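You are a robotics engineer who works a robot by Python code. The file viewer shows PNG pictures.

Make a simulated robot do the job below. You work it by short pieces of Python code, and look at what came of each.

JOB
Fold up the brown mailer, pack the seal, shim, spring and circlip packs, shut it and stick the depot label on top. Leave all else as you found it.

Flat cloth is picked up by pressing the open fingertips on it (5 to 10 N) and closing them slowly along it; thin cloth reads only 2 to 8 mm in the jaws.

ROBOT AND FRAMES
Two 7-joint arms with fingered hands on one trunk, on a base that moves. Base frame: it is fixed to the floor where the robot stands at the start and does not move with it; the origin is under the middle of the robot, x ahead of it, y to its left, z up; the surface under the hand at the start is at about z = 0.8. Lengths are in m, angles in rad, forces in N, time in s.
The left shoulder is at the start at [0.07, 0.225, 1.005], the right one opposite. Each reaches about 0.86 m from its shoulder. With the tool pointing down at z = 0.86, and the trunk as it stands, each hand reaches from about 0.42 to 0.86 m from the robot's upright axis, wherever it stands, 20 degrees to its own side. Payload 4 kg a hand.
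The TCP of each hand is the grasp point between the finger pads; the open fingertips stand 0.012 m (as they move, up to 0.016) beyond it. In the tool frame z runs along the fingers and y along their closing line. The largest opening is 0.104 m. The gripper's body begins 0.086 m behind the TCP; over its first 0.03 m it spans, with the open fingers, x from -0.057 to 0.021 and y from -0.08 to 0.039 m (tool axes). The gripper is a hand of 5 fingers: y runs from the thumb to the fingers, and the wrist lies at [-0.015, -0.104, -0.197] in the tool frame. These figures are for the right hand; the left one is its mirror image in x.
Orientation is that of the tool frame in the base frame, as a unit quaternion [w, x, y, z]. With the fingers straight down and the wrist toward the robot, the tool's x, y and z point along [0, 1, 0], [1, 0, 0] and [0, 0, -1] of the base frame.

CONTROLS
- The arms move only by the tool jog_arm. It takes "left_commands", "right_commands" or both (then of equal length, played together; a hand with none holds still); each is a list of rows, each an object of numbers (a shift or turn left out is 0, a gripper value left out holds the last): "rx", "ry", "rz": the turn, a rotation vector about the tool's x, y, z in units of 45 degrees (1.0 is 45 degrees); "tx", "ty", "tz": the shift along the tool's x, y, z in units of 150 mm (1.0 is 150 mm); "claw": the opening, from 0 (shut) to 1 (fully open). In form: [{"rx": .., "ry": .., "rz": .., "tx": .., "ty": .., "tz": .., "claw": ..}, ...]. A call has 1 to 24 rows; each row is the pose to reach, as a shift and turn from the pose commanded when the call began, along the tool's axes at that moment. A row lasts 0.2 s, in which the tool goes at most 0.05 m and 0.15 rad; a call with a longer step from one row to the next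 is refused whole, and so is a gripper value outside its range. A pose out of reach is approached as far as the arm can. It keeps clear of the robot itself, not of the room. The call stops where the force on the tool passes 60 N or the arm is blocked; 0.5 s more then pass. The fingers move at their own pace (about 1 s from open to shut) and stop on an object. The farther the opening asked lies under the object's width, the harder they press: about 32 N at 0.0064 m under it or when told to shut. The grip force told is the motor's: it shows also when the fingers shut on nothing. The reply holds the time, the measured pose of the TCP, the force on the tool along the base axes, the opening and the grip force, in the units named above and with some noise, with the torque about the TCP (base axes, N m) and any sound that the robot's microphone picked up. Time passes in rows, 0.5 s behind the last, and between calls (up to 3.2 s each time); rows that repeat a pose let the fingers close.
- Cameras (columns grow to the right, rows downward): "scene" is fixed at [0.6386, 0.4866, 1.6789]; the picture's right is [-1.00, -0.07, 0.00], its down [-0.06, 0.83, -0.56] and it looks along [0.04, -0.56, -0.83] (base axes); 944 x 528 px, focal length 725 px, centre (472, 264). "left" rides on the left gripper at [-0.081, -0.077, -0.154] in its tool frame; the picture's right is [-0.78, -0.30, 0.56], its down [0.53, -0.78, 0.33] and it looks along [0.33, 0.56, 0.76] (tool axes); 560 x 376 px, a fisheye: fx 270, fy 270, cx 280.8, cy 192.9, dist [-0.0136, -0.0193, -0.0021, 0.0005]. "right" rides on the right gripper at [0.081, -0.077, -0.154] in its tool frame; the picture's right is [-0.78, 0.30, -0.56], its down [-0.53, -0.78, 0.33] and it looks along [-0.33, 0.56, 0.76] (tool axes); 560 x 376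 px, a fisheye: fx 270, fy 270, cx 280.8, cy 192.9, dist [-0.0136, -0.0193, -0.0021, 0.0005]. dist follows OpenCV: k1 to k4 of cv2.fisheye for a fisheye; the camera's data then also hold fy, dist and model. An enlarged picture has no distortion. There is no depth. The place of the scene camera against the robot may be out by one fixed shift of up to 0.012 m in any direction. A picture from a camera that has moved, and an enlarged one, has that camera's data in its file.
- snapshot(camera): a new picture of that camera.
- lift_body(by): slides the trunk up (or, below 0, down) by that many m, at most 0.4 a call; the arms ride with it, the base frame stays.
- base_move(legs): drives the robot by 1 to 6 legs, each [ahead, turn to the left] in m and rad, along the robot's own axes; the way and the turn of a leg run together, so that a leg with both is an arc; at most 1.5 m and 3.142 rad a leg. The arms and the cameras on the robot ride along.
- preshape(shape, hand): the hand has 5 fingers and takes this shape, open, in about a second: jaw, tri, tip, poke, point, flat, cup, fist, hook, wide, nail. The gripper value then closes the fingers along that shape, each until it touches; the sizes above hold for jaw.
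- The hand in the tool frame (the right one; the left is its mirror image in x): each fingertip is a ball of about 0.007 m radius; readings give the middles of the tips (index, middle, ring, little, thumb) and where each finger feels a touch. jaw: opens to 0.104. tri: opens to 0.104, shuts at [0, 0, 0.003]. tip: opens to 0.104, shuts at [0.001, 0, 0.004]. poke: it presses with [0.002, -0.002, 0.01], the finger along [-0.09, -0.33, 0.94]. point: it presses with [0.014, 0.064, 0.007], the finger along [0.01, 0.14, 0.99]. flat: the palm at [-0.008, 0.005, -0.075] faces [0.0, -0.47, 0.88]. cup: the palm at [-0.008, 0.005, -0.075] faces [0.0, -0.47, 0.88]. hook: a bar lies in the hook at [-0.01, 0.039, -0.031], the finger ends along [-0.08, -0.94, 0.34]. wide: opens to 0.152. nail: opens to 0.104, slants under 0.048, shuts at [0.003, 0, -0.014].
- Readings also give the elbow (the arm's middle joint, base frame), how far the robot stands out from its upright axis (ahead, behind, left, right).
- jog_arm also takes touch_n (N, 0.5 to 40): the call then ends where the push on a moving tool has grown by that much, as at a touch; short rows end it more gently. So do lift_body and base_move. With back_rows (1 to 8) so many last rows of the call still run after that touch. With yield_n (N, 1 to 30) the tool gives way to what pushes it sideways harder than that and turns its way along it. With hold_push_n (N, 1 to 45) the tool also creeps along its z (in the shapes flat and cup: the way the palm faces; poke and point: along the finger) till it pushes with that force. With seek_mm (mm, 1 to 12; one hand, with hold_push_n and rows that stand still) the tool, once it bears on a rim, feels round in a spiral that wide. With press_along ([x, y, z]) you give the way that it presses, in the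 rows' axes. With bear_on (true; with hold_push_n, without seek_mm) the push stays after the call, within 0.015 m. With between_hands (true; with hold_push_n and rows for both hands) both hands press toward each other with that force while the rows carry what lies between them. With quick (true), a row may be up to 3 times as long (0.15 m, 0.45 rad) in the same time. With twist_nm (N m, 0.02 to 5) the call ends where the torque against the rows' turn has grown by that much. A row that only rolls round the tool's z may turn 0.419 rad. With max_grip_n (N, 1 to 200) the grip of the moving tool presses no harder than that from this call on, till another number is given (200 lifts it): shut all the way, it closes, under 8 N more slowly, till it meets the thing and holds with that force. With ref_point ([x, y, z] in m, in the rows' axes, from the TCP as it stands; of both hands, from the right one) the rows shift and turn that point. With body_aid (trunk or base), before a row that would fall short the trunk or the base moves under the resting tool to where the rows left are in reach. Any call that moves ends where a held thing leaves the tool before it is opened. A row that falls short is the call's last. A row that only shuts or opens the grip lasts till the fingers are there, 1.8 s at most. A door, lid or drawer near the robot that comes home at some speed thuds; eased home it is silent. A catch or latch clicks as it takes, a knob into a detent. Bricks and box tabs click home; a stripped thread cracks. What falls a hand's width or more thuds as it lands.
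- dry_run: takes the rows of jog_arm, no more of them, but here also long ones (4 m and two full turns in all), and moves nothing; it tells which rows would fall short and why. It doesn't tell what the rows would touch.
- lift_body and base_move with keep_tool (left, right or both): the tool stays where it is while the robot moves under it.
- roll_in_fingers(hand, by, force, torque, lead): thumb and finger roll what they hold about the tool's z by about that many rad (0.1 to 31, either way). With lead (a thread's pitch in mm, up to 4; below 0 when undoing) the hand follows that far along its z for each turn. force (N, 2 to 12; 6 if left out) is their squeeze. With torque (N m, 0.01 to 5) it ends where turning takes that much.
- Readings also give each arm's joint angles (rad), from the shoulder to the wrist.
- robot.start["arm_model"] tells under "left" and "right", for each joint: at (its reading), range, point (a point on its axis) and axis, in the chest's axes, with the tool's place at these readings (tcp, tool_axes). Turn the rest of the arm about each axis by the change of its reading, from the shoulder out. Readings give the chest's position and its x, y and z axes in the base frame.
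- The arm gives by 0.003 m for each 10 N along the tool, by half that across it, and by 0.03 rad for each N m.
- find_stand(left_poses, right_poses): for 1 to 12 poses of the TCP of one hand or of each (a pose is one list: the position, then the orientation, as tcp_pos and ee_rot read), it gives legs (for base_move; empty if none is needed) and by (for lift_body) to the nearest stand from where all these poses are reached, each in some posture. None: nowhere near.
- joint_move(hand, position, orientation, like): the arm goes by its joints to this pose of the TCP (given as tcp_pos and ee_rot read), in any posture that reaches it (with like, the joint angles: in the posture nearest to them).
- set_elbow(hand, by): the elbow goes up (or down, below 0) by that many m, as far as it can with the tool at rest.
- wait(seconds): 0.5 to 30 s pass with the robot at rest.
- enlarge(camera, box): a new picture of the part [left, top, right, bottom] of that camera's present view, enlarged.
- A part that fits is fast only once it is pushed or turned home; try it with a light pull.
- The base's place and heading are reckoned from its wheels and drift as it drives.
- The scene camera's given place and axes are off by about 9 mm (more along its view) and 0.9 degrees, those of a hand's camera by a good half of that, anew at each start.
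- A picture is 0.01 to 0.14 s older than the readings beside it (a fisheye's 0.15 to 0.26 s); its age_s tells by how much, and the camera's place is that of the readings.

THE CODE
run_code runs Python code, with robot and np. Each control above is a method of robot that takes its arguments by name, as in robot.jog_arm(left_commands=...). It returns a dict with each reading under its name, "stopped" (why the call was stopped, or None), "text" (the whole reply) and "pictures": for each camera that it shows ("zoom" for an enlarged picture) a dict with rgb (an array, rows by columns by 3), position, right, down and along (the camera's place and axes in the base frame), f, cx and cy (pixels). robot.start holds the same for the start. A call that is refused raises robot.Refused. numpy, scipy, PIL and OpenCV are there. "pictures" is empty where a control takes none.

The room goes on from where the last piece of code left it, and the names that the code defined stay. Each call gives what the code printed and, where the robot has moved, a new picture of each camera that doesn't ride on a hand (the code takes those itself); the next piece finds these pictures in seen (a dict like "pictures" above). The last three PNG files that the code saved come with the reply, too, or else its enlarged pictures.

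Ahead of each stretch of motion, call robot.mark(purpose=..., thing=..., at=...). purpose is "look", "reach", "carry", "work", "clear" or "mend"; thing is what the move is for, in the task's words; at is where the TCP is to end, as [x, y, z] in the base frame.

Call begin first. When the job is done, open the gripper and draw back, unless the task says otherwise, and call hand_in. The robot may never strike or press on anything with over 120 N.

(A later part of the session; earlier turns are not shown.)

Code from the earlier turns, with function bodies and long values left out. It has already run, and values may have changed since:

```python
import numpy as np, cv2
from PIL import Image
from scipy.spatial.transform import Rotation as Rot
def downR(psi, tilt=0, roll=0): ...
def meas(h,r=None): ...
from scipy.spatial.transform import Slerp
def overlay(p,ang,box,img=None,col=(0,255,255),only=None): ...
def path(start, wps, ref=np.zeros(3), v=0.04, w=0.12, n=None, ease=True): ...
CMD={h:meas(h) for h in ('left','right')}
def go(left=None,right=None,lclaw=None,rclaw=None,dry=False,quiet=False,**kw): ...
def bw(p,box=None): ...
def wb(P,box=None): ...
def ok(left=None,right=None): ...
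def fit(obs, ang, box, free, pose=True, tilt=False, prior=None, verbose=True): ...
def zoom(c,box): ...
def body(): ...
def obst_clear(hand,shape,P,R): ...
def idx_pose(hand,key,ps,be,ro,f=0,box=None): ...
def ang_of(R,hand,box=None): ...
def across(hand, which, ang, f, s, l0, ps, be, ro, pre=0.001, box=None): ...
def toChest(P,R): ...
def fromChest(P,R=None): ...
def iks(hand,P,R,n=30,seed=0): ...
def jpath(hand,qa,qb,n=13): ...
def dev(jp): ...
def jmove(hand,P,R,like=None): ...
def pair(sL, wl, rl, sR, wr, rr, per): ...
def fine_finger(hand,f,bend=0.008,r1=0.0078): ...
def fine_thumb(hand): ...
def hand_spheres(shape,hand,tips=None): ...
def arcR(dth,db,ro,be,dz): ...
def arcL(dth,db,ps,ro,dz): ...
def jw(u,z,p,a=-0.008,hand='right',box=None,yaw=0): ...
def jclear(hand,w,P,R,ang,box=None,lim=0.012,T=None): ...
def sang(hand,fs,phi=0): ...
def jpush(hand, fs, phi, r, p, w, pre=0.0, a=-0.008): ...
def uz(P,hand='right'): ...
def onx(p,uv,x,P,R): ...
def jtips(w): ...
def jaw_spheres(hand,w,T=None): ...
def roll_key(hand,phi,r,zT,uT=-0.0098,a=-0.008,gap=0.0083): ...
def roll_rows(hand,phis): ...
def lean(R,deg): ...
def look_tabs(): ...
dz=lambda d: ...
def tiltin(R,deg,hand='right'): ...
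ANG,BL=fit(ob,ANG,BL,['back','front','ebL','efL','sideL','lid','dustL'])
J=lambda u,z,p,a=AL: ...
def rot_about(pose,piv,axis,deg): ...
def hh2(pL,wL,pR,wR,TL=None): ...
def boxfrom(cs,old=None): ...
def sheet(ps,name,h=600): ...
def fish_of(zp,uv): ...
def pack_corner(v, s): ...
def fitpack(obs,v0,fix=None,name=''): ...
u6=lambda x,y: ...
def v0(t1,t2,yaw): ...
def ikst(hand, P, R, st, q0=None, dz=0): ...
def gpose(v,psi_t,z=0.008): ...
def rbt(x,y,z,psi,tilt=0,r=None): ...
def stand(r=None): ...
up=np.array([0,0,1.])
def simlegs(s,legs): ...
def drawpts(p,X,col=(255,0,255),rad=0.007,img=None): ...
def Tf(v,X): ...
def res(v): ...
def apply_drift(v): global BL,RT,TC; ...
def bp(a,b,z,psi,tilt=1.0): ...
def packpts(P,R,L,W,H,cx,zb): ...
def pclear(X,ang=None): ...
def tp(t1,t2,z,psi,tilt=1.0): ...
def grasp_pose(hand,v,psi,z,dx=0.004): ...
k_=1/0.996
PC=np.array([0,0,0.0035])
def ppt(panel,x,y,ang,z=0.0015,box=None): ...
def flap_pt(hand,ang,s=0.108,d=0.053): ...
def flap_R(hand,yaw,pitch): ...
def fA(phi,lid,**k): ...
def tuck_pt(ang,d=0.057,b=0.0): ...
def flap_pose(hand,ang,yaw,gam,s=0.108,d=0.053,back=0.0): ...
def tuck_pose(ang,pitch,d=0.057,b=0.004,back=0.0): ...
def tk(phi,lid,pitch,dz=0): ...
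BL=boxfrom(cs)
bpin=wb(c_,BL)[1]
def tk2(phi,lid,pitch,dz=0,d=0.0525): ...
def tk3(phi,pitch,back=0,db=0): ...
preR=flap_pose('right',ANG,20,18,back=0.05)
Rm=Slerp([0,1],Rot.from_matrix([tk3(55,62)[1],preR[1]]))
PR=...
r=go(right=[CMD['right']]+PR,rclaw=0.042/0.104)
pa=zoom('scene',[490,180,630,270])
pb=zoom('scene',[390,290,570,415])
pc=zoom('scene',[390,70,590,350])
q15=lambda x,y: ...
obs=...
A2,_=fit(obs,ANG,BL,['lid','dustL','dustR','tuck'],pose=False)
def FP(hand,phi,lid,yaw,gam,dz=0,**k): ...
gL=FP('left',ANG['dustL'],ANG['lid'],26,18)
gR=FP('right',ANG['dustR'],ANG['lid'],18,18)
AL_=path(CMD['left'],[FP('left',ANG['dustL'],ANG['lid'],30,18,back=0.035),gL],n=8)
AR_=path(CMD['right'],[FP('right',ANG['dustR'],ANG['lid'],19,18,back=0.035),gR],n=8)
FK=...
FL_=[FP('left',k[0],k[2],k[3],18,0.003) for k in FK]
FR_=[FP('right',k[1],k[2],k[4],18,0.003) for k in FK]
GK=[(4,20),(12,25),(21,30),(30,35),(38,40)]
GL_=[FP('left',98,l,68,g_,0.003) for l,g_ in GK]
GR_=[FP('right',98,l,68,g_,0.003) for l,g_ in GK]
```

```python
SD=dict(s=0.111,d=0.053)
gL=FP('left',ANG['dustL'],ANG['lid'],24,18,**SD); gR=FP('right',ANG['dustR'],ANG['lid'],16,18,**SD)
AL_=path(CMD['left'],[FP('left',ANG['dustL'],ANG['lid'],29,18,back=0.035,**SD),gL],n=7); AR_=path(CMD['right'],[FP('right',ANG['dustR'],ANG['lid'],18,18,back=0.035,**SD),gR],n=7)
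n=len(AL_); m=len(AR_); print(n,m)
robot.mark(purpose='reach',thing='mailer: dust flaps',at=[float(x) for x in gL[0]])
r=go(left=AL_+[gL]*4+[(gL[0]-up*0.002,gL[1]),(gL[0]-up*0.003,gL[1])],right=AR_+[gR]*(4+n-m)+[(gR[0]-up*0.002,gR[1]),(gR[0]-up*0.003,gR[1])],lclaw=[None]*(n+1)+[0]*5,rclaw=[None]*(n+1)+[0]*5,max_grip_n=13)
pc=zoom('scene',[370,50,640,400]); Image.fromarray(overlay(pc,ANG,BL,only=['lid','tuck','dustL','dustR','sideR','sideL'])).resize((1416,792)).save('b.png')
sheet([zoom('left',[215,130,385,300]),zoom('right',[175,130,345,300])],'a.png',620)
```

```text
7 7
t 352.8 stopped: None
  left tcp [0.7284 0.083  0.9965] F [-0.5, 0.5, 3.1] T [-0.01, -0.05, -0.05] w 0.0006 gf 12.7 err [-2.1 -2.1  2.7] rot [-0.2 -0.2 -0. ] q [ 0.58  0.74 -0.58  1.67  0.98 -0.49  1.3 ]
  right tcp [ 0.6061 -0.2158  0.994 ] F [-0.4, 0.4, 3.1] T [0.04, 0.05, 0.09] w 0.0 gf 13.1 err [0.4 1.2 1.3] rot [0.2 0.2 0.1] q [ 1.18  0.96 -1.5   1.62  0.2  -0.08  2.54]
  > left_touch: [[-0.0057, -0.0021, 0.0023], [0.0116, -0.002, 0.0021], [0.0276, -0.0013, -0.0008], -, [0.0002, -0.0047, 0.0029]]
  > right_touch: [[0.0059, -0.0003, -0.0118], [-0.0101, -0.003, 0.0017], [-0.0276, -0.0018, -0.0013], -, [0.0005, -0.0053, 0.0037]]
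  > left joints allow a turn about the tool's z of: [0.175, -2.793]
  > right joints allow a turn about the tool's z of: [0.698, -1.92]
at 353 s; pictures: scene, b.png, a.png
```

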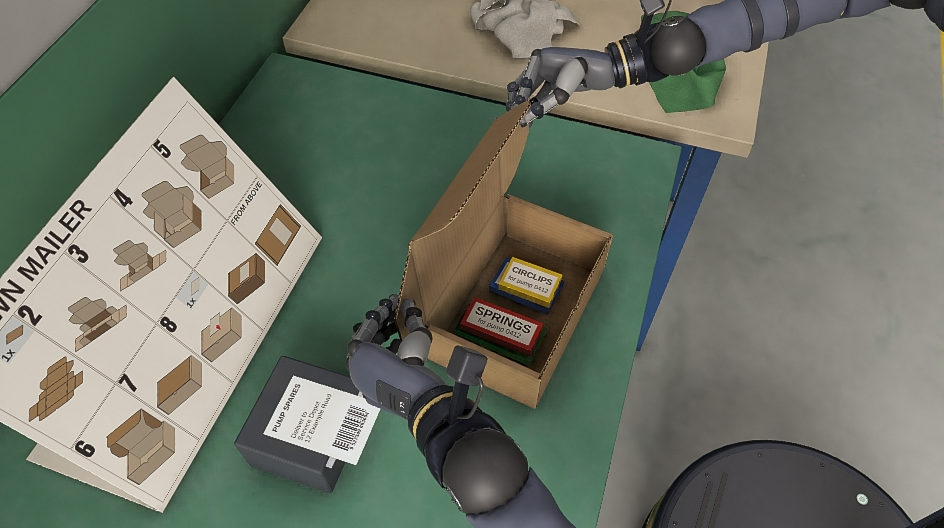

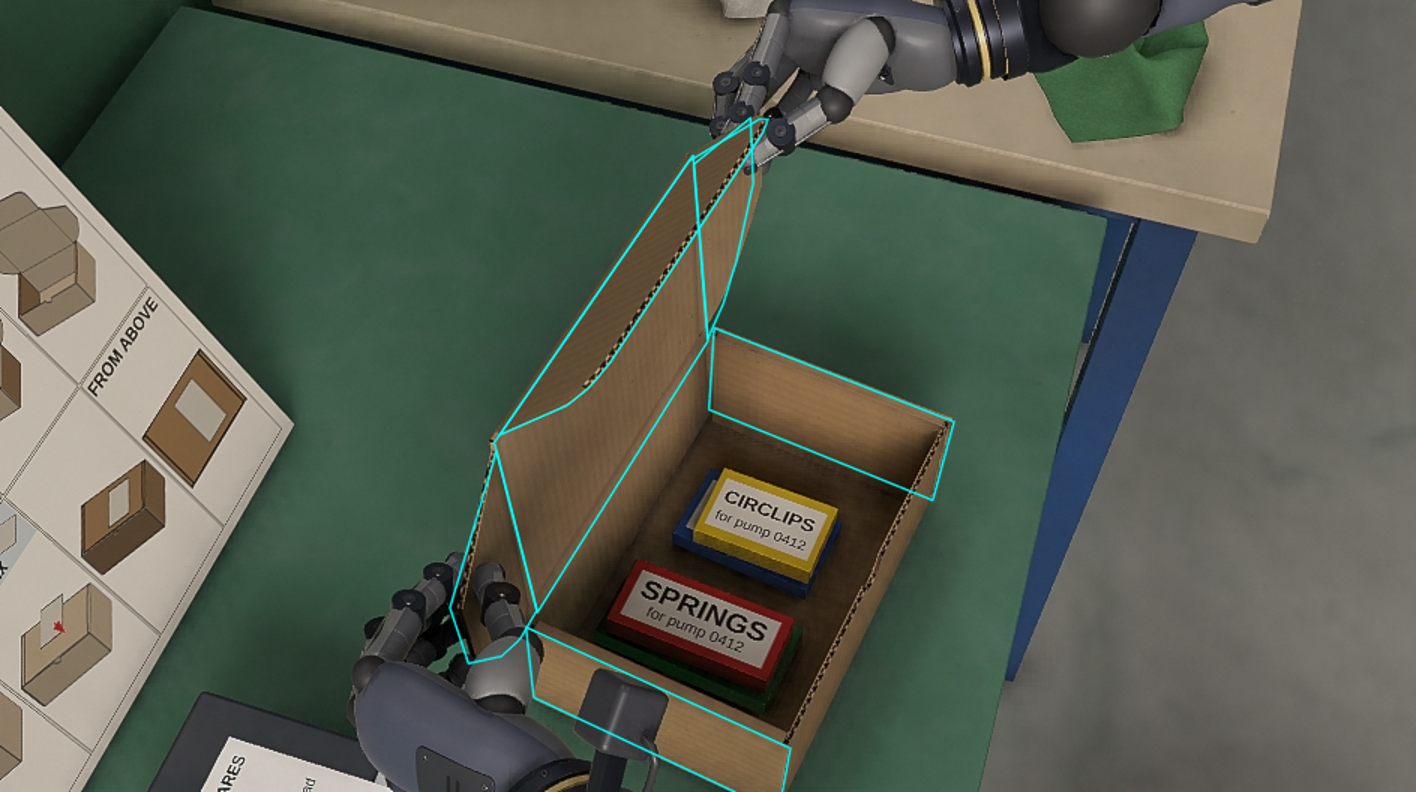

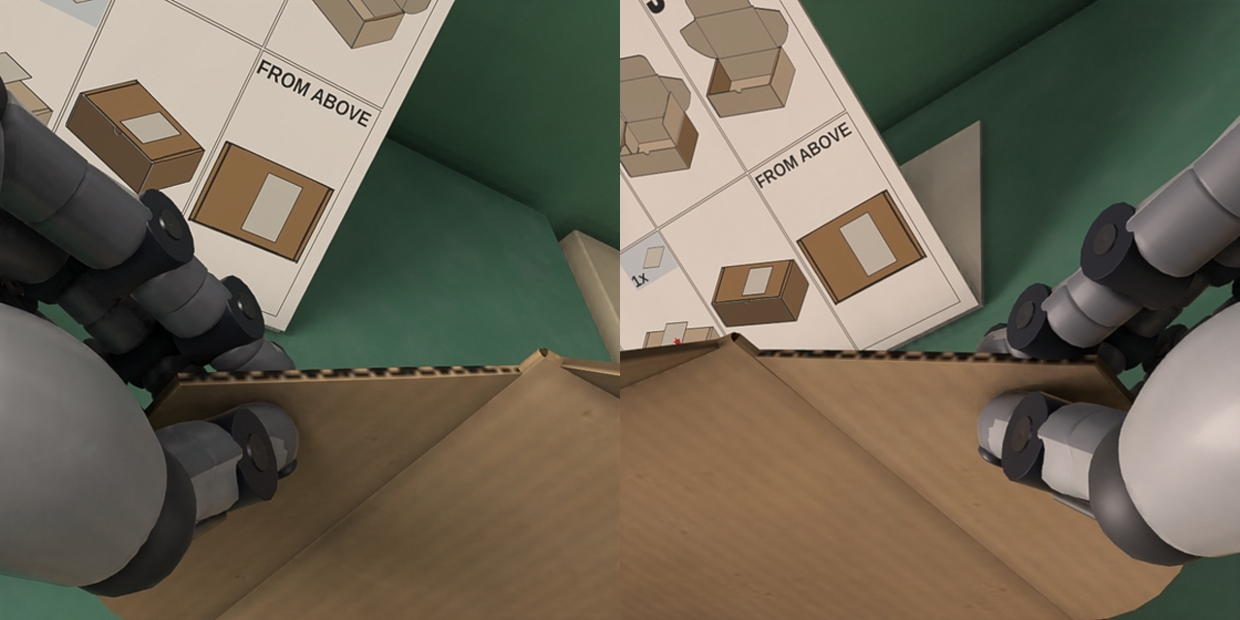

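```python
FA_L=zoom('left',[250,150,325,230]); FA_R=zoom('right',[205,165,275,235])
FK=[(14,6,-6.0,31,24),(22,16,-6,39,34),(32,28,-6,47,44),(43,41,-6,54,52),(52,52,-6,59,58),(55,55,-6,60,60)]
FL_=[FP('left',k[0],k[2],k[3],18,0.0035,s=0.111,d=0.052) for k in FK]; FR_=[FP('right',k[1],k[2],k[4],18,0.0035,s=0.111,d=0.052) for k in FK]
FL_=path(CMD['left'],FL_,n=9); FR_=path(CMD['right'],FR_,n=9); print(len(FL_),len(FR_))
if ok(left=FL_,right=FR_):
    robot.mark(purpose='work',thing='mailer: fold the dust flaps in',at=[float(x) for x in FL_[-1][0]])
    r=go(left=FL_,right=FR_,lclaw=0,rclaw=0,max_grip_n=13)
pc=zoom('scene',[370,50,640,400]); Image.fromarray(overlay(pc,fA(57,-6),BL,only=['lid','tuck','dustL','dustR','sideR','sideL'])).resize((1416,792)).save('b.png')
sheet([zoom('left',[215,130,415,330]),zoom('right',[145,130,345,330])],'a.png',620)
```

```text
9 9
t 355.1 stopped: None
  left tcp [0.6892 0.0785 0.9985] F [1.7, 2.8, 2.0] T [0.0, -0.08, 0.04] w 0.0001 gf 13.1 err [0.2 1.  1.5] rot [-0.  -0.1 -0.1] q [ 0.32  0.22 -0.38  2.02 -0.3  -1.16  1.92]
  right tcp [ 0.5747 -0.1773  0.9975] F [-0.1, -2.3, -1.4] T [0.01, -0.04, -0.07] w 0.0 gf 13.0 err [-0.3 -1.1  0.5] rot [-0.1 -0.1  0. ] q [ 0.84  0.66 -1.15  2.03 -0.18 -1.46  2.69]
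  > left_touch: [[-0.0047, -0.0012, 0.0042], [0.0131, -0.0002, 0.0033], [0.0282, -0.0008, 0.0], -, [-0.0007, -0.0038, 0.002]]
  > right_touch: [[0.0069, -0.0023, 0.0034], [-0.0093, -0.0019, 0.004], [-0.0281, -0.0024, 0.0007], -, [-0.0006, -0.0047, 0.0026]]
  > left joints allow a turn about the tool's z of: [5.934, -1.222]
  > right joints allow a turn about the tool's z of: [1.745, -3.665]
at 355 s; pictures: scene, b.png, a.png
```

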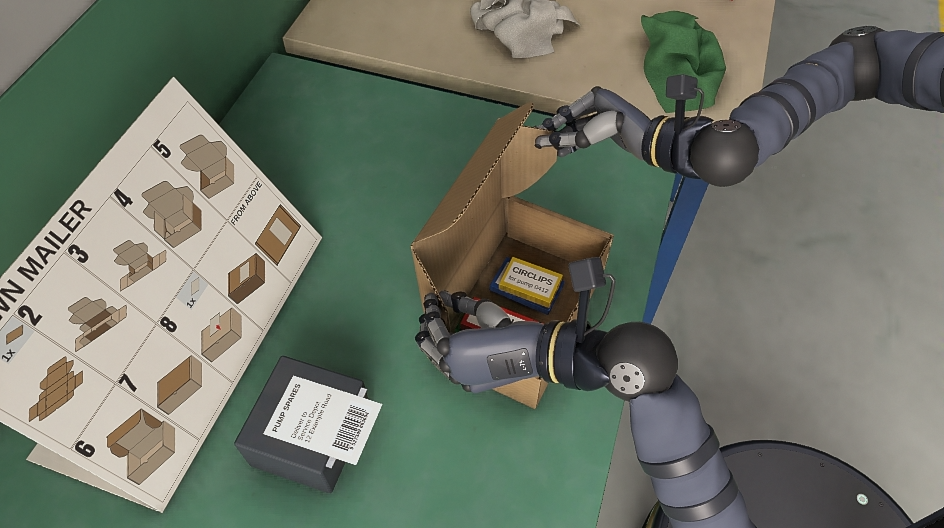

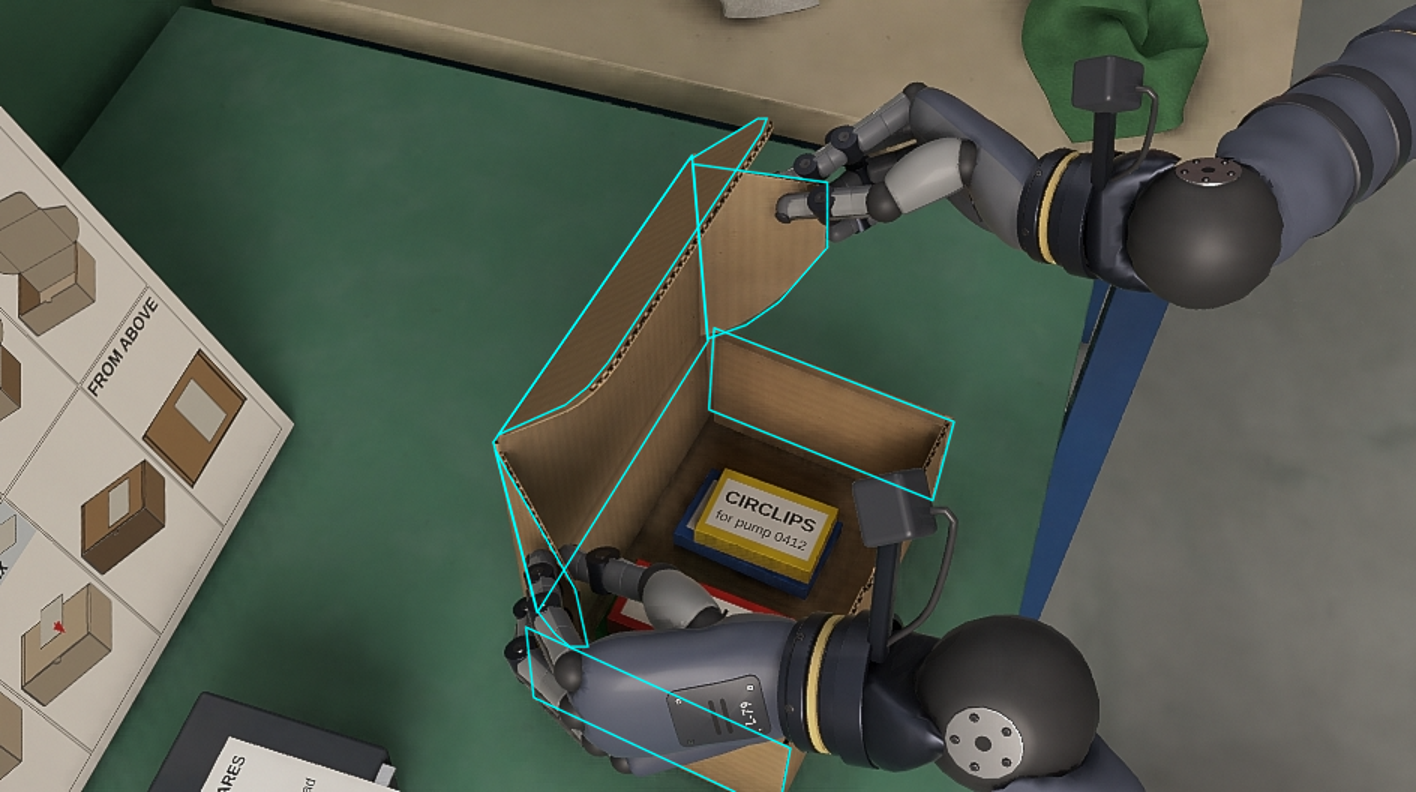

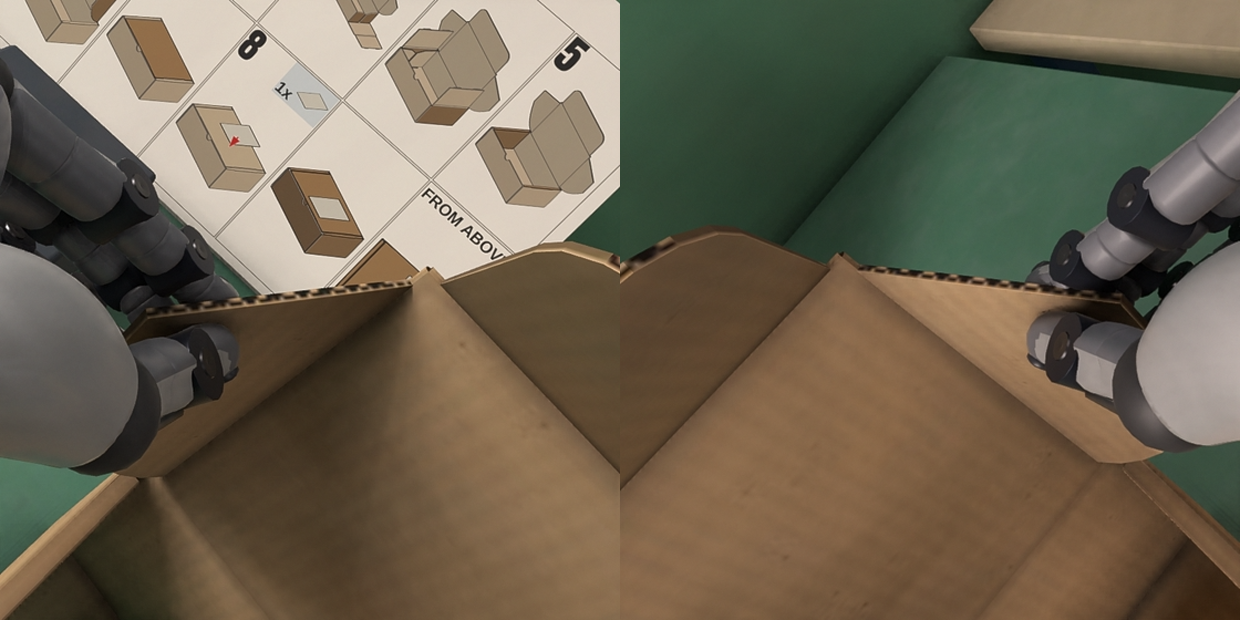

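```python
FK=[(66,-5,63),(78,-3.5,66),(89,-1,68),(97,2,70)]
DZ={'left':0.0045,'right':0.0058}
FL_=path(CMD['left'],[FP('left',k[0],k[1],k[2],18+i,DZ['left'],s=0.111,d=0.052) for i,k in enumerate(FK)],n=8); FR_=path(CMD['right'],[FP('right',k[0],k[1],k[2],18+i,DZ['right'],s=0.111,d=0.052) for i,k in enumerate(FK)],n=8)
print(hh2(FL_[-1],0.004,FR_[-1],0.004))
if ok(left=FL_,right=FR_):
    r=go(left=FL_,right=FR_,lclaw=0,rclaw=0,max_grip_n=10)
A=fA(98,2)
pc=zoom('scene',[370,50,640,400]); Image.fromarray(overlay(pc,A,BL,only=['lid','tuck','dustL','dustR','sideR','sideL'])).resize((1416,792)).save('b.png')
zl=zoom('left',[215,170,415,370]); zr=zoom('right',[145,170,345,370]); sheet([zl,zr],'a.png',700)
```

```text
wrist-wrist 42
t 357.1 stopped: None
  left tcp [0.6509 0.0561 0.9912] F [2.1, 4.8, 2.0] T [0.08, -0.11, 0.22] w 0.0 gf 10.3 err [-0.2  1.7  1.3] rot [ 0.  -0.2  1. ] q [ 0.34  0.18 -0.63  2.02 -0.61 -1.38  2.37]
  right tcp [ 0.5657 -0.1357  0.9894] F [-2.8, -6.5, 1.0] T [-0.04, -0.02, -0.32] w 0.0 gf 9.9 err [-1.5 -3.2  0.8] rot [-0.1 -0.1 -0.9] q [ 0.61  0.35 -0.99  1.98 -0.51 -1.66  2.71]
  > left_touch: [[-0.0067, 0.0002, 0.0055], [0.0117, 0.0009, 0.0092], [0.0279, -0.0015, 0.0026], -, [0.0001, -0.0115, -0.0097]]
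  > right_touch: [[0.0066, -0.0003, 0.0064], [-0.0112, 0.0009, 0.0067], [-0.0266, -0.001, 0.0021], -, [0.0008, -0.0086, -0.0063]]
  > left joints allow a turn about the tool's z of: [4.014, -0.873]
  > right joints allow a turn about the tool's z of: [1.396, -6.283]
at 357 s; pictures: scene, b.png, a.png
```

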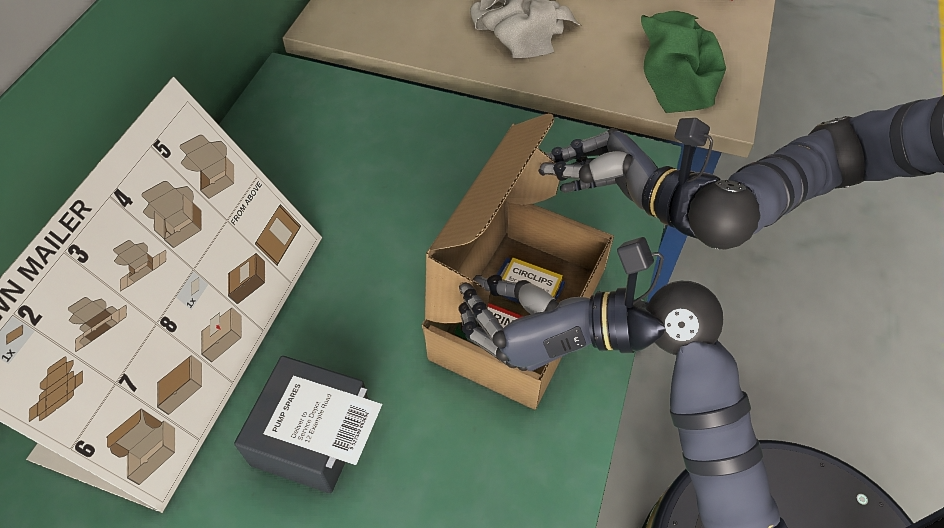

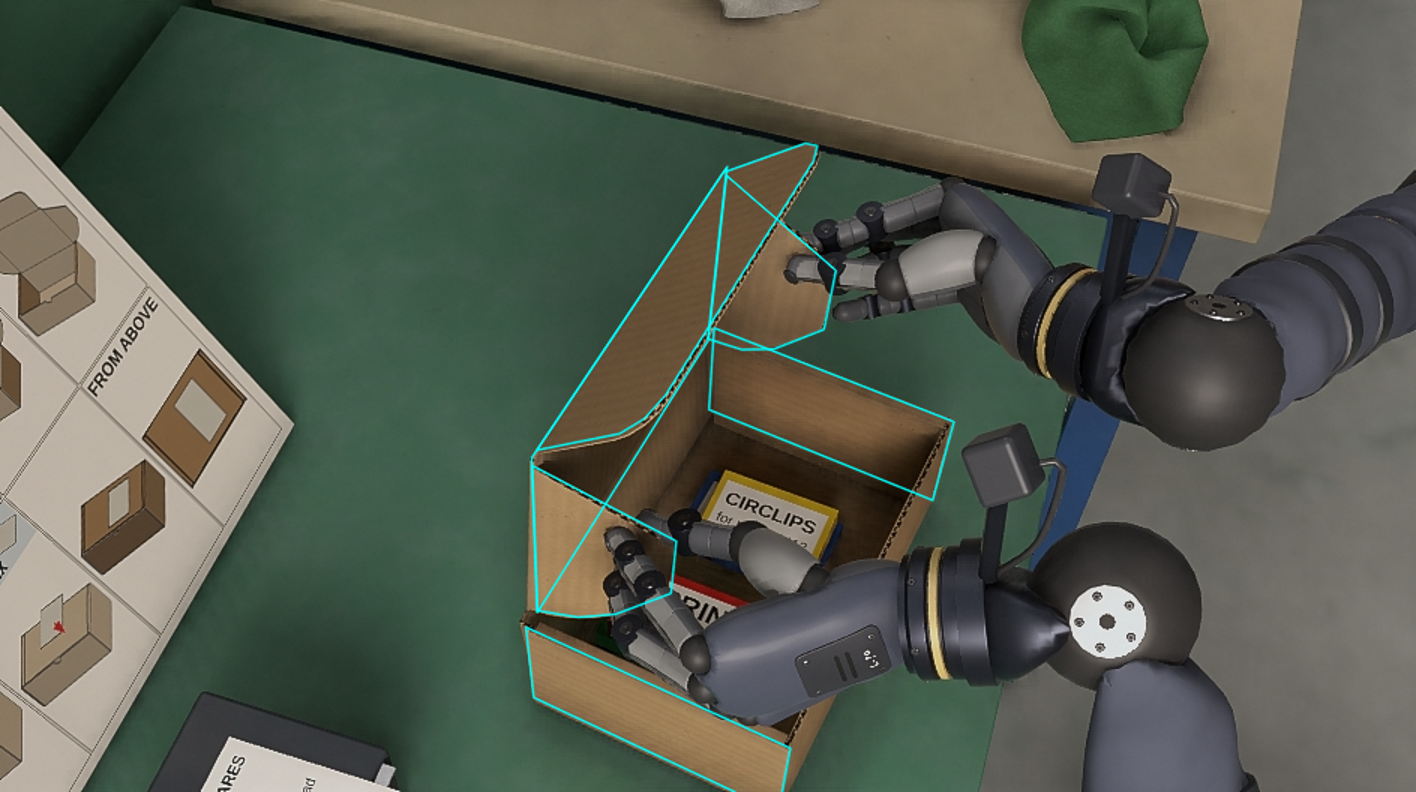

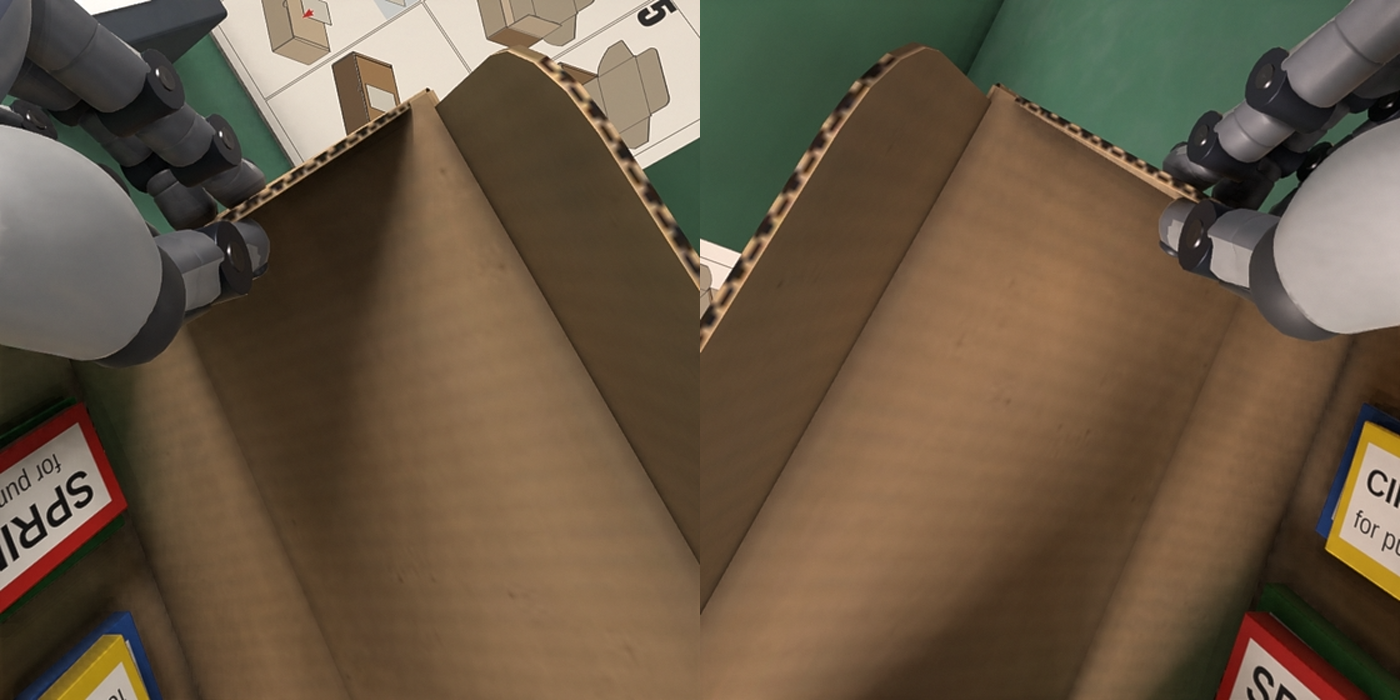

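```python
pa=zoom('scene',[495,140,585,220]); pb=zoom('scene',[415,255,505,335])
Image.fromarray(np.vstack([np.hstack([np.asarray(x['rgb']).astype(np.uint8),overlay(x,A,BL,only=['dustL','dustR','stripR','stripL'])]) for x in (pa,pb)])).save('a.png')
Image.fromarray(np.hstack([cv2.resize(overlay(x,A,BL,only=['dustL','dustR','lid','stripR','stripL']),(700,700)) for x in (zl,zr)])).save('b.png')
for h in ('left','right'):
    P,R=meas(h); T=[t for t in r[h+'_touch'] if t is not None and not isinstance(t,str)] if isinstance(r[h+'_touch'],list) else r[h+'_touch']; 
    try: print(h,[wb(P+R@np.array(t),BL).round(4) for t in T])
    except Exception as e: print(e,r[h+'_touch'])
```

```text
left [array([0.0253, 0.1026, 0.1966]), array([0.023 , 0.1011, 0.1781]), array([0.0112, 0.1003, 0.165 ]), array([0.006 , 0.0963, 0.1963])]
right [array([ 0.0268, -0.1039,  0.1946]), array([ 0.0218, -0.104 ,  0.1775]), array([ 0.0121, -0.103 ,  0.1645]), array([ 0.011, -0.1  ,  0.194])]
at 357 s; pictures: a.png, b.png
```

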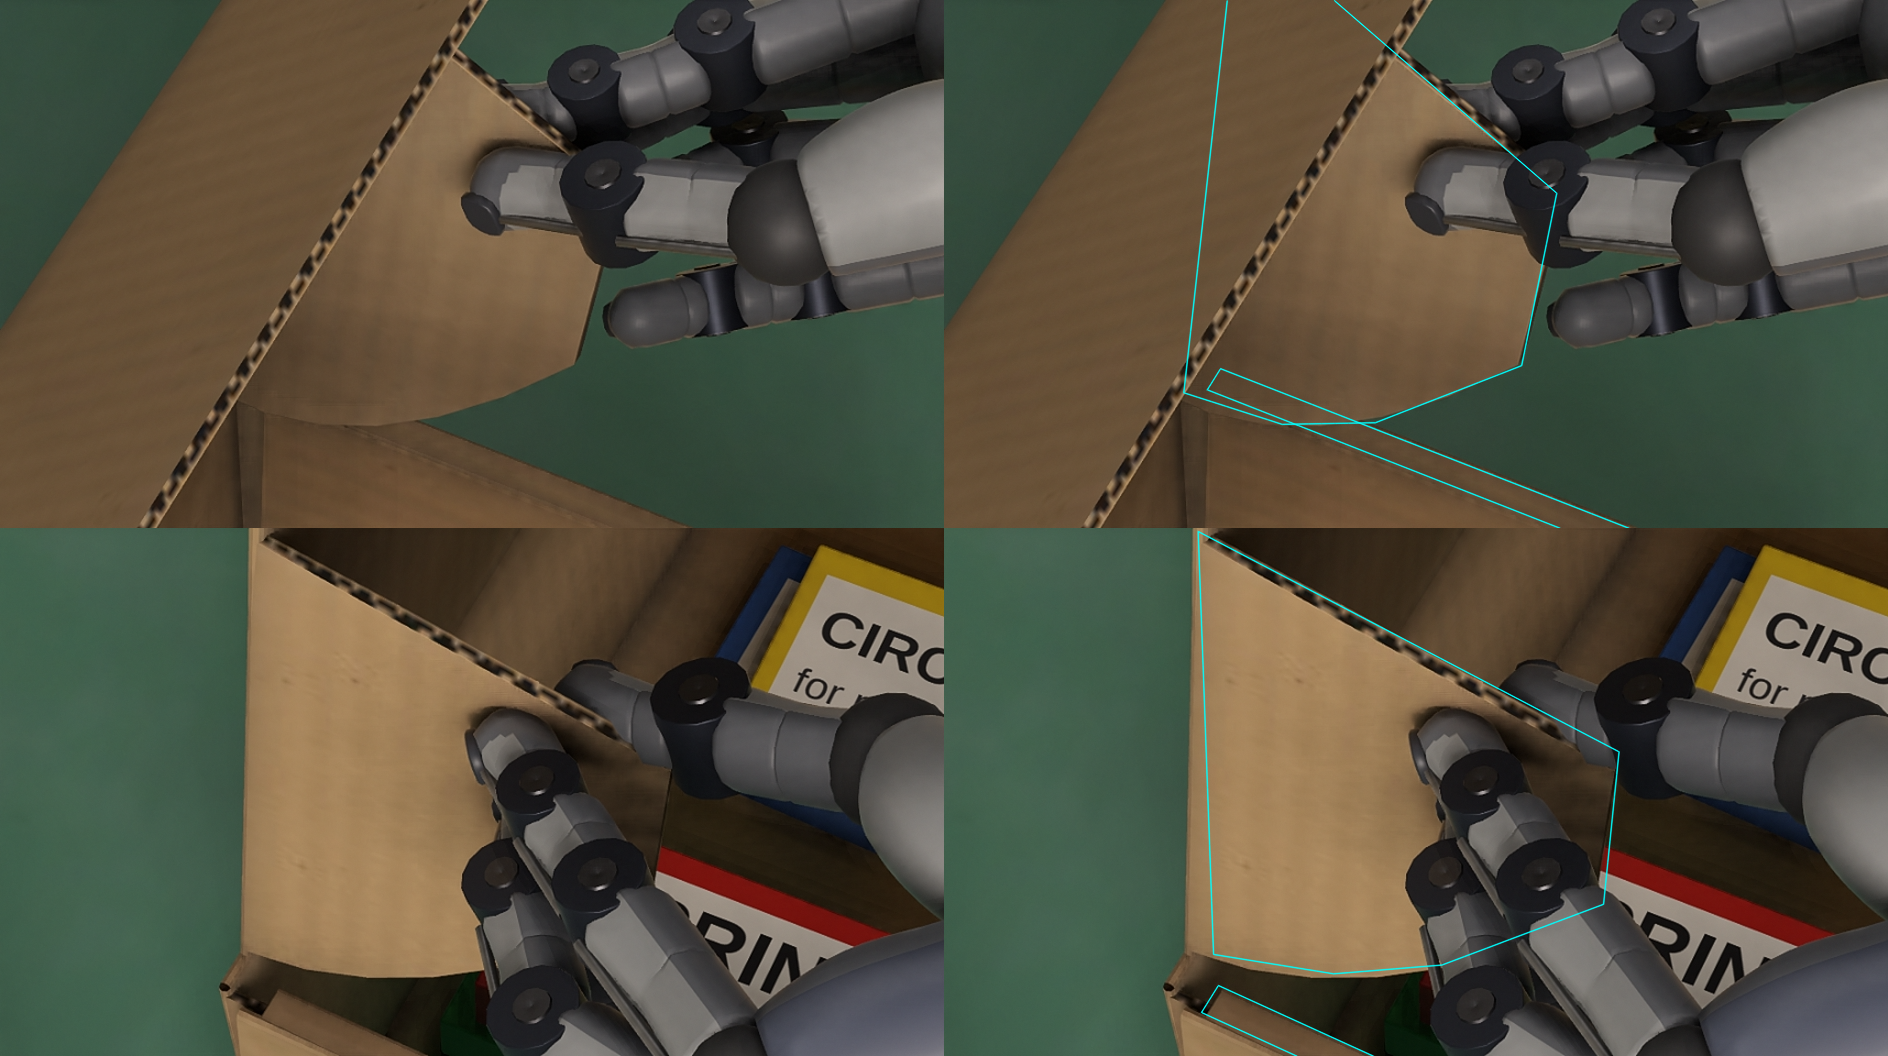

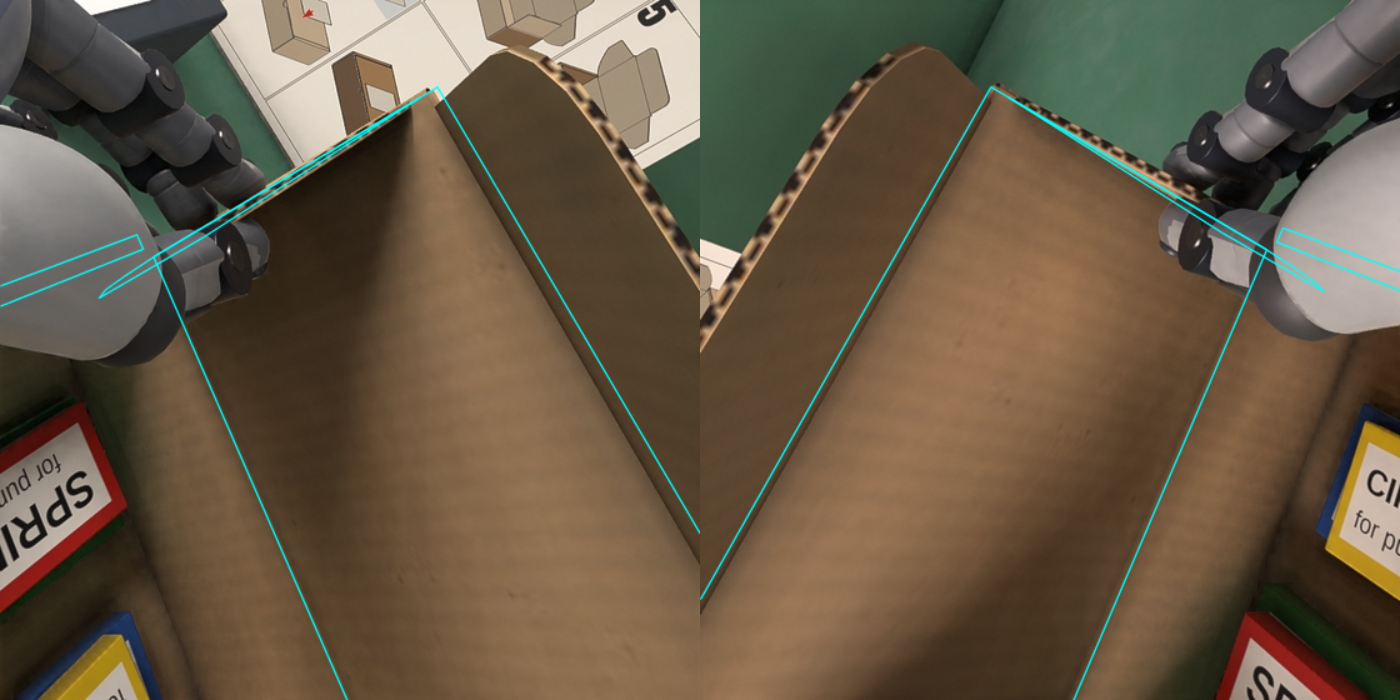

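```python
GK=[(9,24),(16,28),(23,33),(30,38),(36,43)]
GL_=path(CMD['left'],[FP('left',97,l,70,g_,0.0045-0.0003*i,s=0.111,d=0.052) for i,(l,g_) in enumerate(GK)],n=10); GR_=path(CMD['right'],[FP('right',97.5,l,70,g_,0.0058-0.0003*i,s=0.111,d=0.052) for i,(l,g_) in enumerate(GK)],n=10)
print(hh2(GL_[-1],0.004,GR_[-1],0.004),jclear('left',0.004,*GL_[-1],fA(97,36),lim=0.014),jclear('right',0.004,*GR_[-1],fA(97,36),lim=0.014))
if ok(left=GL_,right=GR_):
    robot.mark(purpose='work',thing='mailer: lid',at=[float(x) for x in GL_[-1][0]])
    r=go(left=GL_,right=GR_,lclaw=0,rclaw=0,max_grip_n=12)
A=fA(97,36)
pc=zoom('scene',[400,110,670,420]); Image.fromarray(np.vstack([np.asarray(pc['rgb']).astype(np.uint8),overlay(pc,A,BL,only=['lid','tuck','dustL','dustR','sideR','sideL'])])).resize((1416,1584)).save('b.png')
zl=zoom('left',[215,140,435,360]); zr=zoom('right',[125,140,345,360]); sheet([zl,zr],'a.png',700)
```

```text
wrist-wrist 52 {'dustL': 'thumb -3', 'efL': 'little 10', 'sideL': 'little 5', 'stripL': 'little 5', 'inL': 'little 6'} {'dustR': 'thumb -2', 'efR': 'little 8', 'sideR': 'little 4', 'stripR': 'little 4', 'inR': 'little 4'}
t 359.6 stopped: None
  left tcp [0.6049 0.0781 0.9436] F [1.1, 4.4, 4.0] T [0.04, -0.19, 0.28] w 0.0 gf 11.9 err [0.8 2.4 2.9] rot [-0.2 -0.7  0.6] q [ 0.1   0.31 -0.73  2.01 -0.97 -1.13  2.8 ]
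  right tcp [ 0.5186 -0.1145  0.9429] F [-3.4, -5.5, 4.0] T [-0.08, -0.23, -0.36] w 0.0 gf 12.0 err [-1.6 -3.5  3.5] rot [ 0.1 -0.7 -1. ] q [ 0.18  0.28 -0.87  1.97 -1.02 -1.32  2.87]
  > left_touch: [[-0.0056, 0.0002, 0.0057], [0.0131, 0.0015, 0.0091], [0.0285, -0.0028, 0.0041], -, [0.0025, -0.0109, -0.0087]]
  > right_touch: [[0.0068, 0.0002, 0.0057], [-0.012, 0.0021, 0.0079], [-0.0279, -0.0013, 0.0015], -, [-0.0007, -0.0088, -0.0088]]
  > left joints allow a turn about the tool's z of: [5.061, -1.745]
  > right joints allow a turn about the tool's z of: [1.571, -6.283]
at 360 s; pictures: scene, b.png, a.png
```

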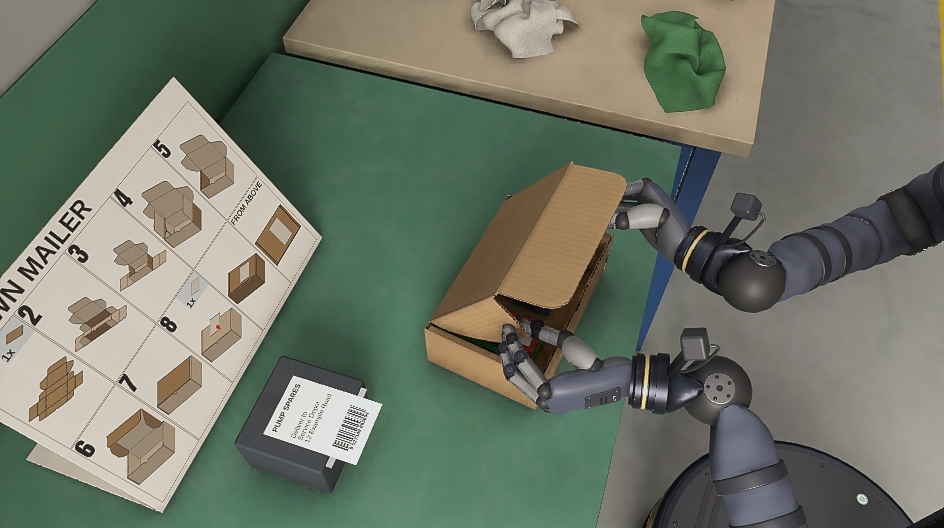

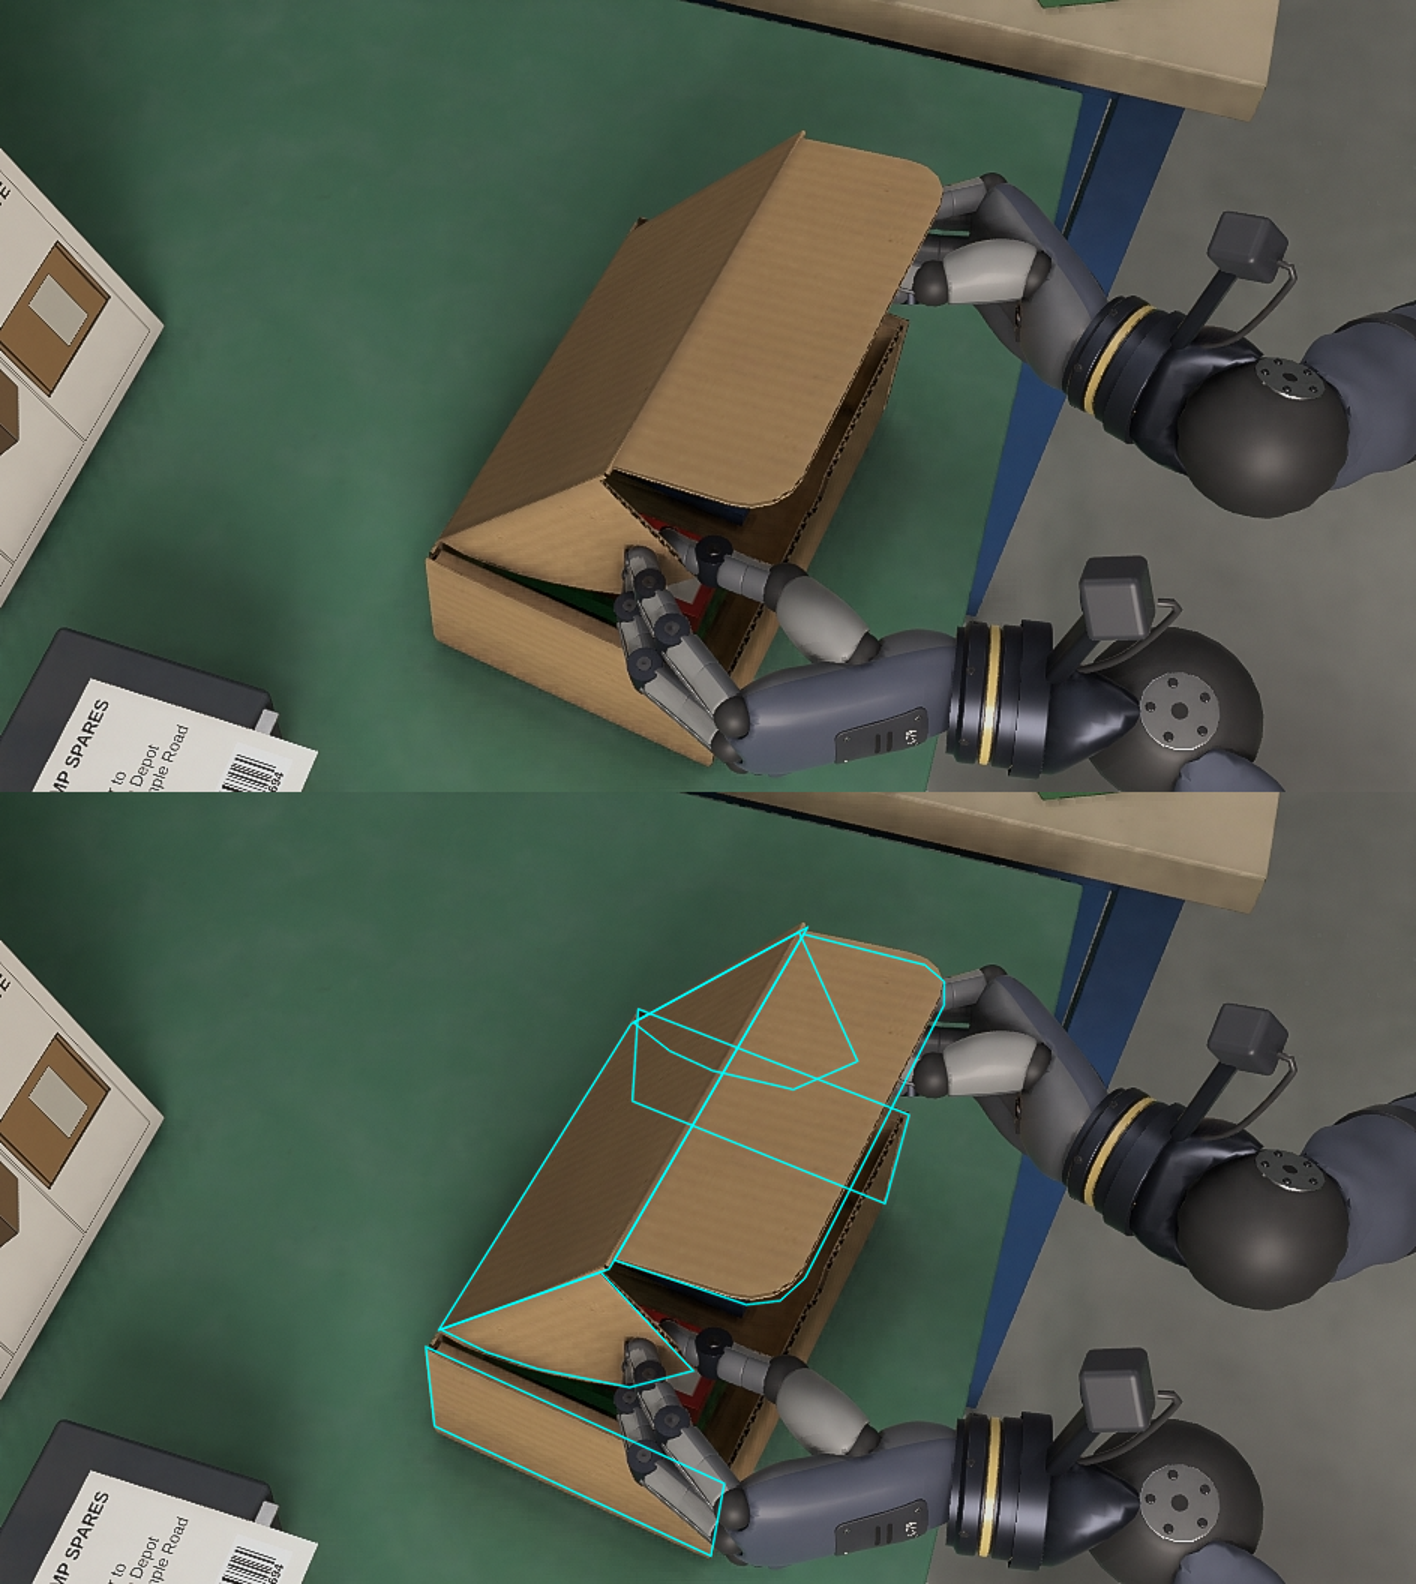

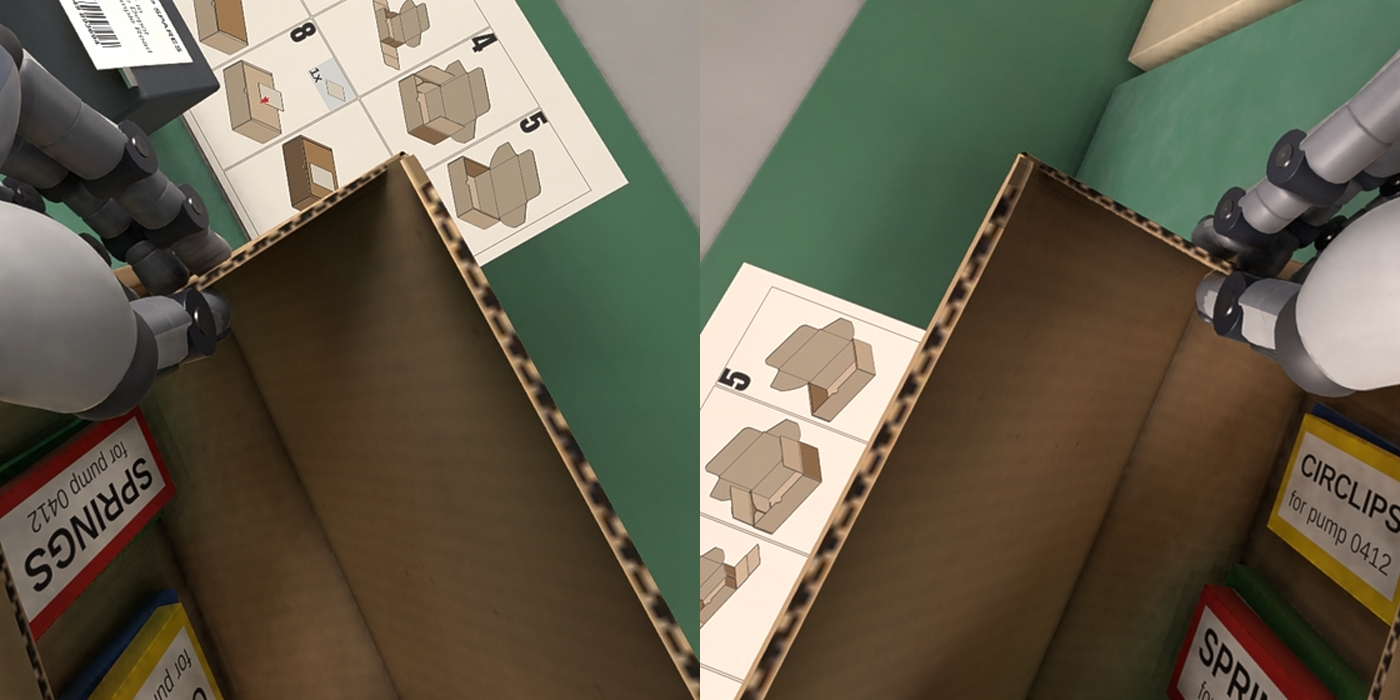

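```python
GL_=[FP('left',97,38,70,47,0.003,s=0.111,d=0.052),FP('left',96,40,70,52,0.003,s=0.111,d=0.052),FP('left',92,41,70,55,0.003,s=0.111,d=0.052),FP('left',89,41,70,55,0.003,s=0.111,d=0.052)]
GR_=[FP('right',97.5,38,70,47,0.004,s=0.111,d=0.052),FP('right',96,40,70,52,0.004,s=0.111,d=0.052),FP('right',92,41,70,55,0.004,s=0.111,d=0.052),FP('right',89,41,70,55,0.004,s=0.111,d=0.052)]
print(jclear('left',0.004,*GL_[-1],fA(90,41),lim=0.014),jclear('right',0.004,*GR_[-1],fA(90,41),lim=0.014))
if ok(left=GL_,right=GR_):
    r=go(left=GL_,right=GR_,lclaw=0,rclaw=0,max_grip_n=12)
A=fA(90,41)
pc=zoom('scene',[400,130,670,420]); Image.fromarray(np.vstack([np.asarray(pc['rgb']).astype(np.uint8),overlay(pc,A,BL,only=['lid','tuck','dustL','dustR','sideR','sideL'])])).resize((1416,1584)).save('b.png')
```

```text
{'dustL': 'thumb -1', 'efL': 'little 7', 'sideL': 'little 3', 'stripL': 'little 3', 'inL': 'little 7'} {'dustR': 'thumb -1', 'efR': 'little 7', 'sideR': 'little 2', 'stripR': 'little 2', 'inR': 'little 7'}
t 360.8 stopped: None
  left tcp [0.6012 0.085  0.9319] F [-0.1, 3.6, 2.1] T [-0.03, -0.1, 0.07] w 0.0 gf 12.3 err [-1.2  0.8  0.2] rot [ 0.1 -0.1  0.2] q [ 0.11  0.31 -0.73  2.06 -0.86 -1.24  2.59]
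  right tcp [ 0.5116 -0.1164  0.9314] F [-0.2, -2.6, 2.5] T [-0.01, -0.15, -0.08] w 0.0 gf 11.6 err [-0.9 -0.6  0.7] rot [-0.2 -0.4 -0.5] q [ 0.19  0.27 -0.85  2.01 -0.93 -1.41  2.66]
  > left_touch: [[-0.0061, -0.0002, 0.0066], [0.0111, -0.0015, 0.0061], [0.0247, -0.0011, 0.0072], -, [0.0008, -0.0071, -0.0026]]
  > right_touch: [[0.0065, -0.0008, 0.0045], [-0.0109, -0.0004, 0.0054], -, -, [0.0009, -0.0062, -0.001]]
  > left joints allow a turn about the tool's z of: [6.283, -1.396]
  > right joints allow a turn about the tool's z of: [1.396, -6.283]
at 361 s; pictures: scene, b.png
```

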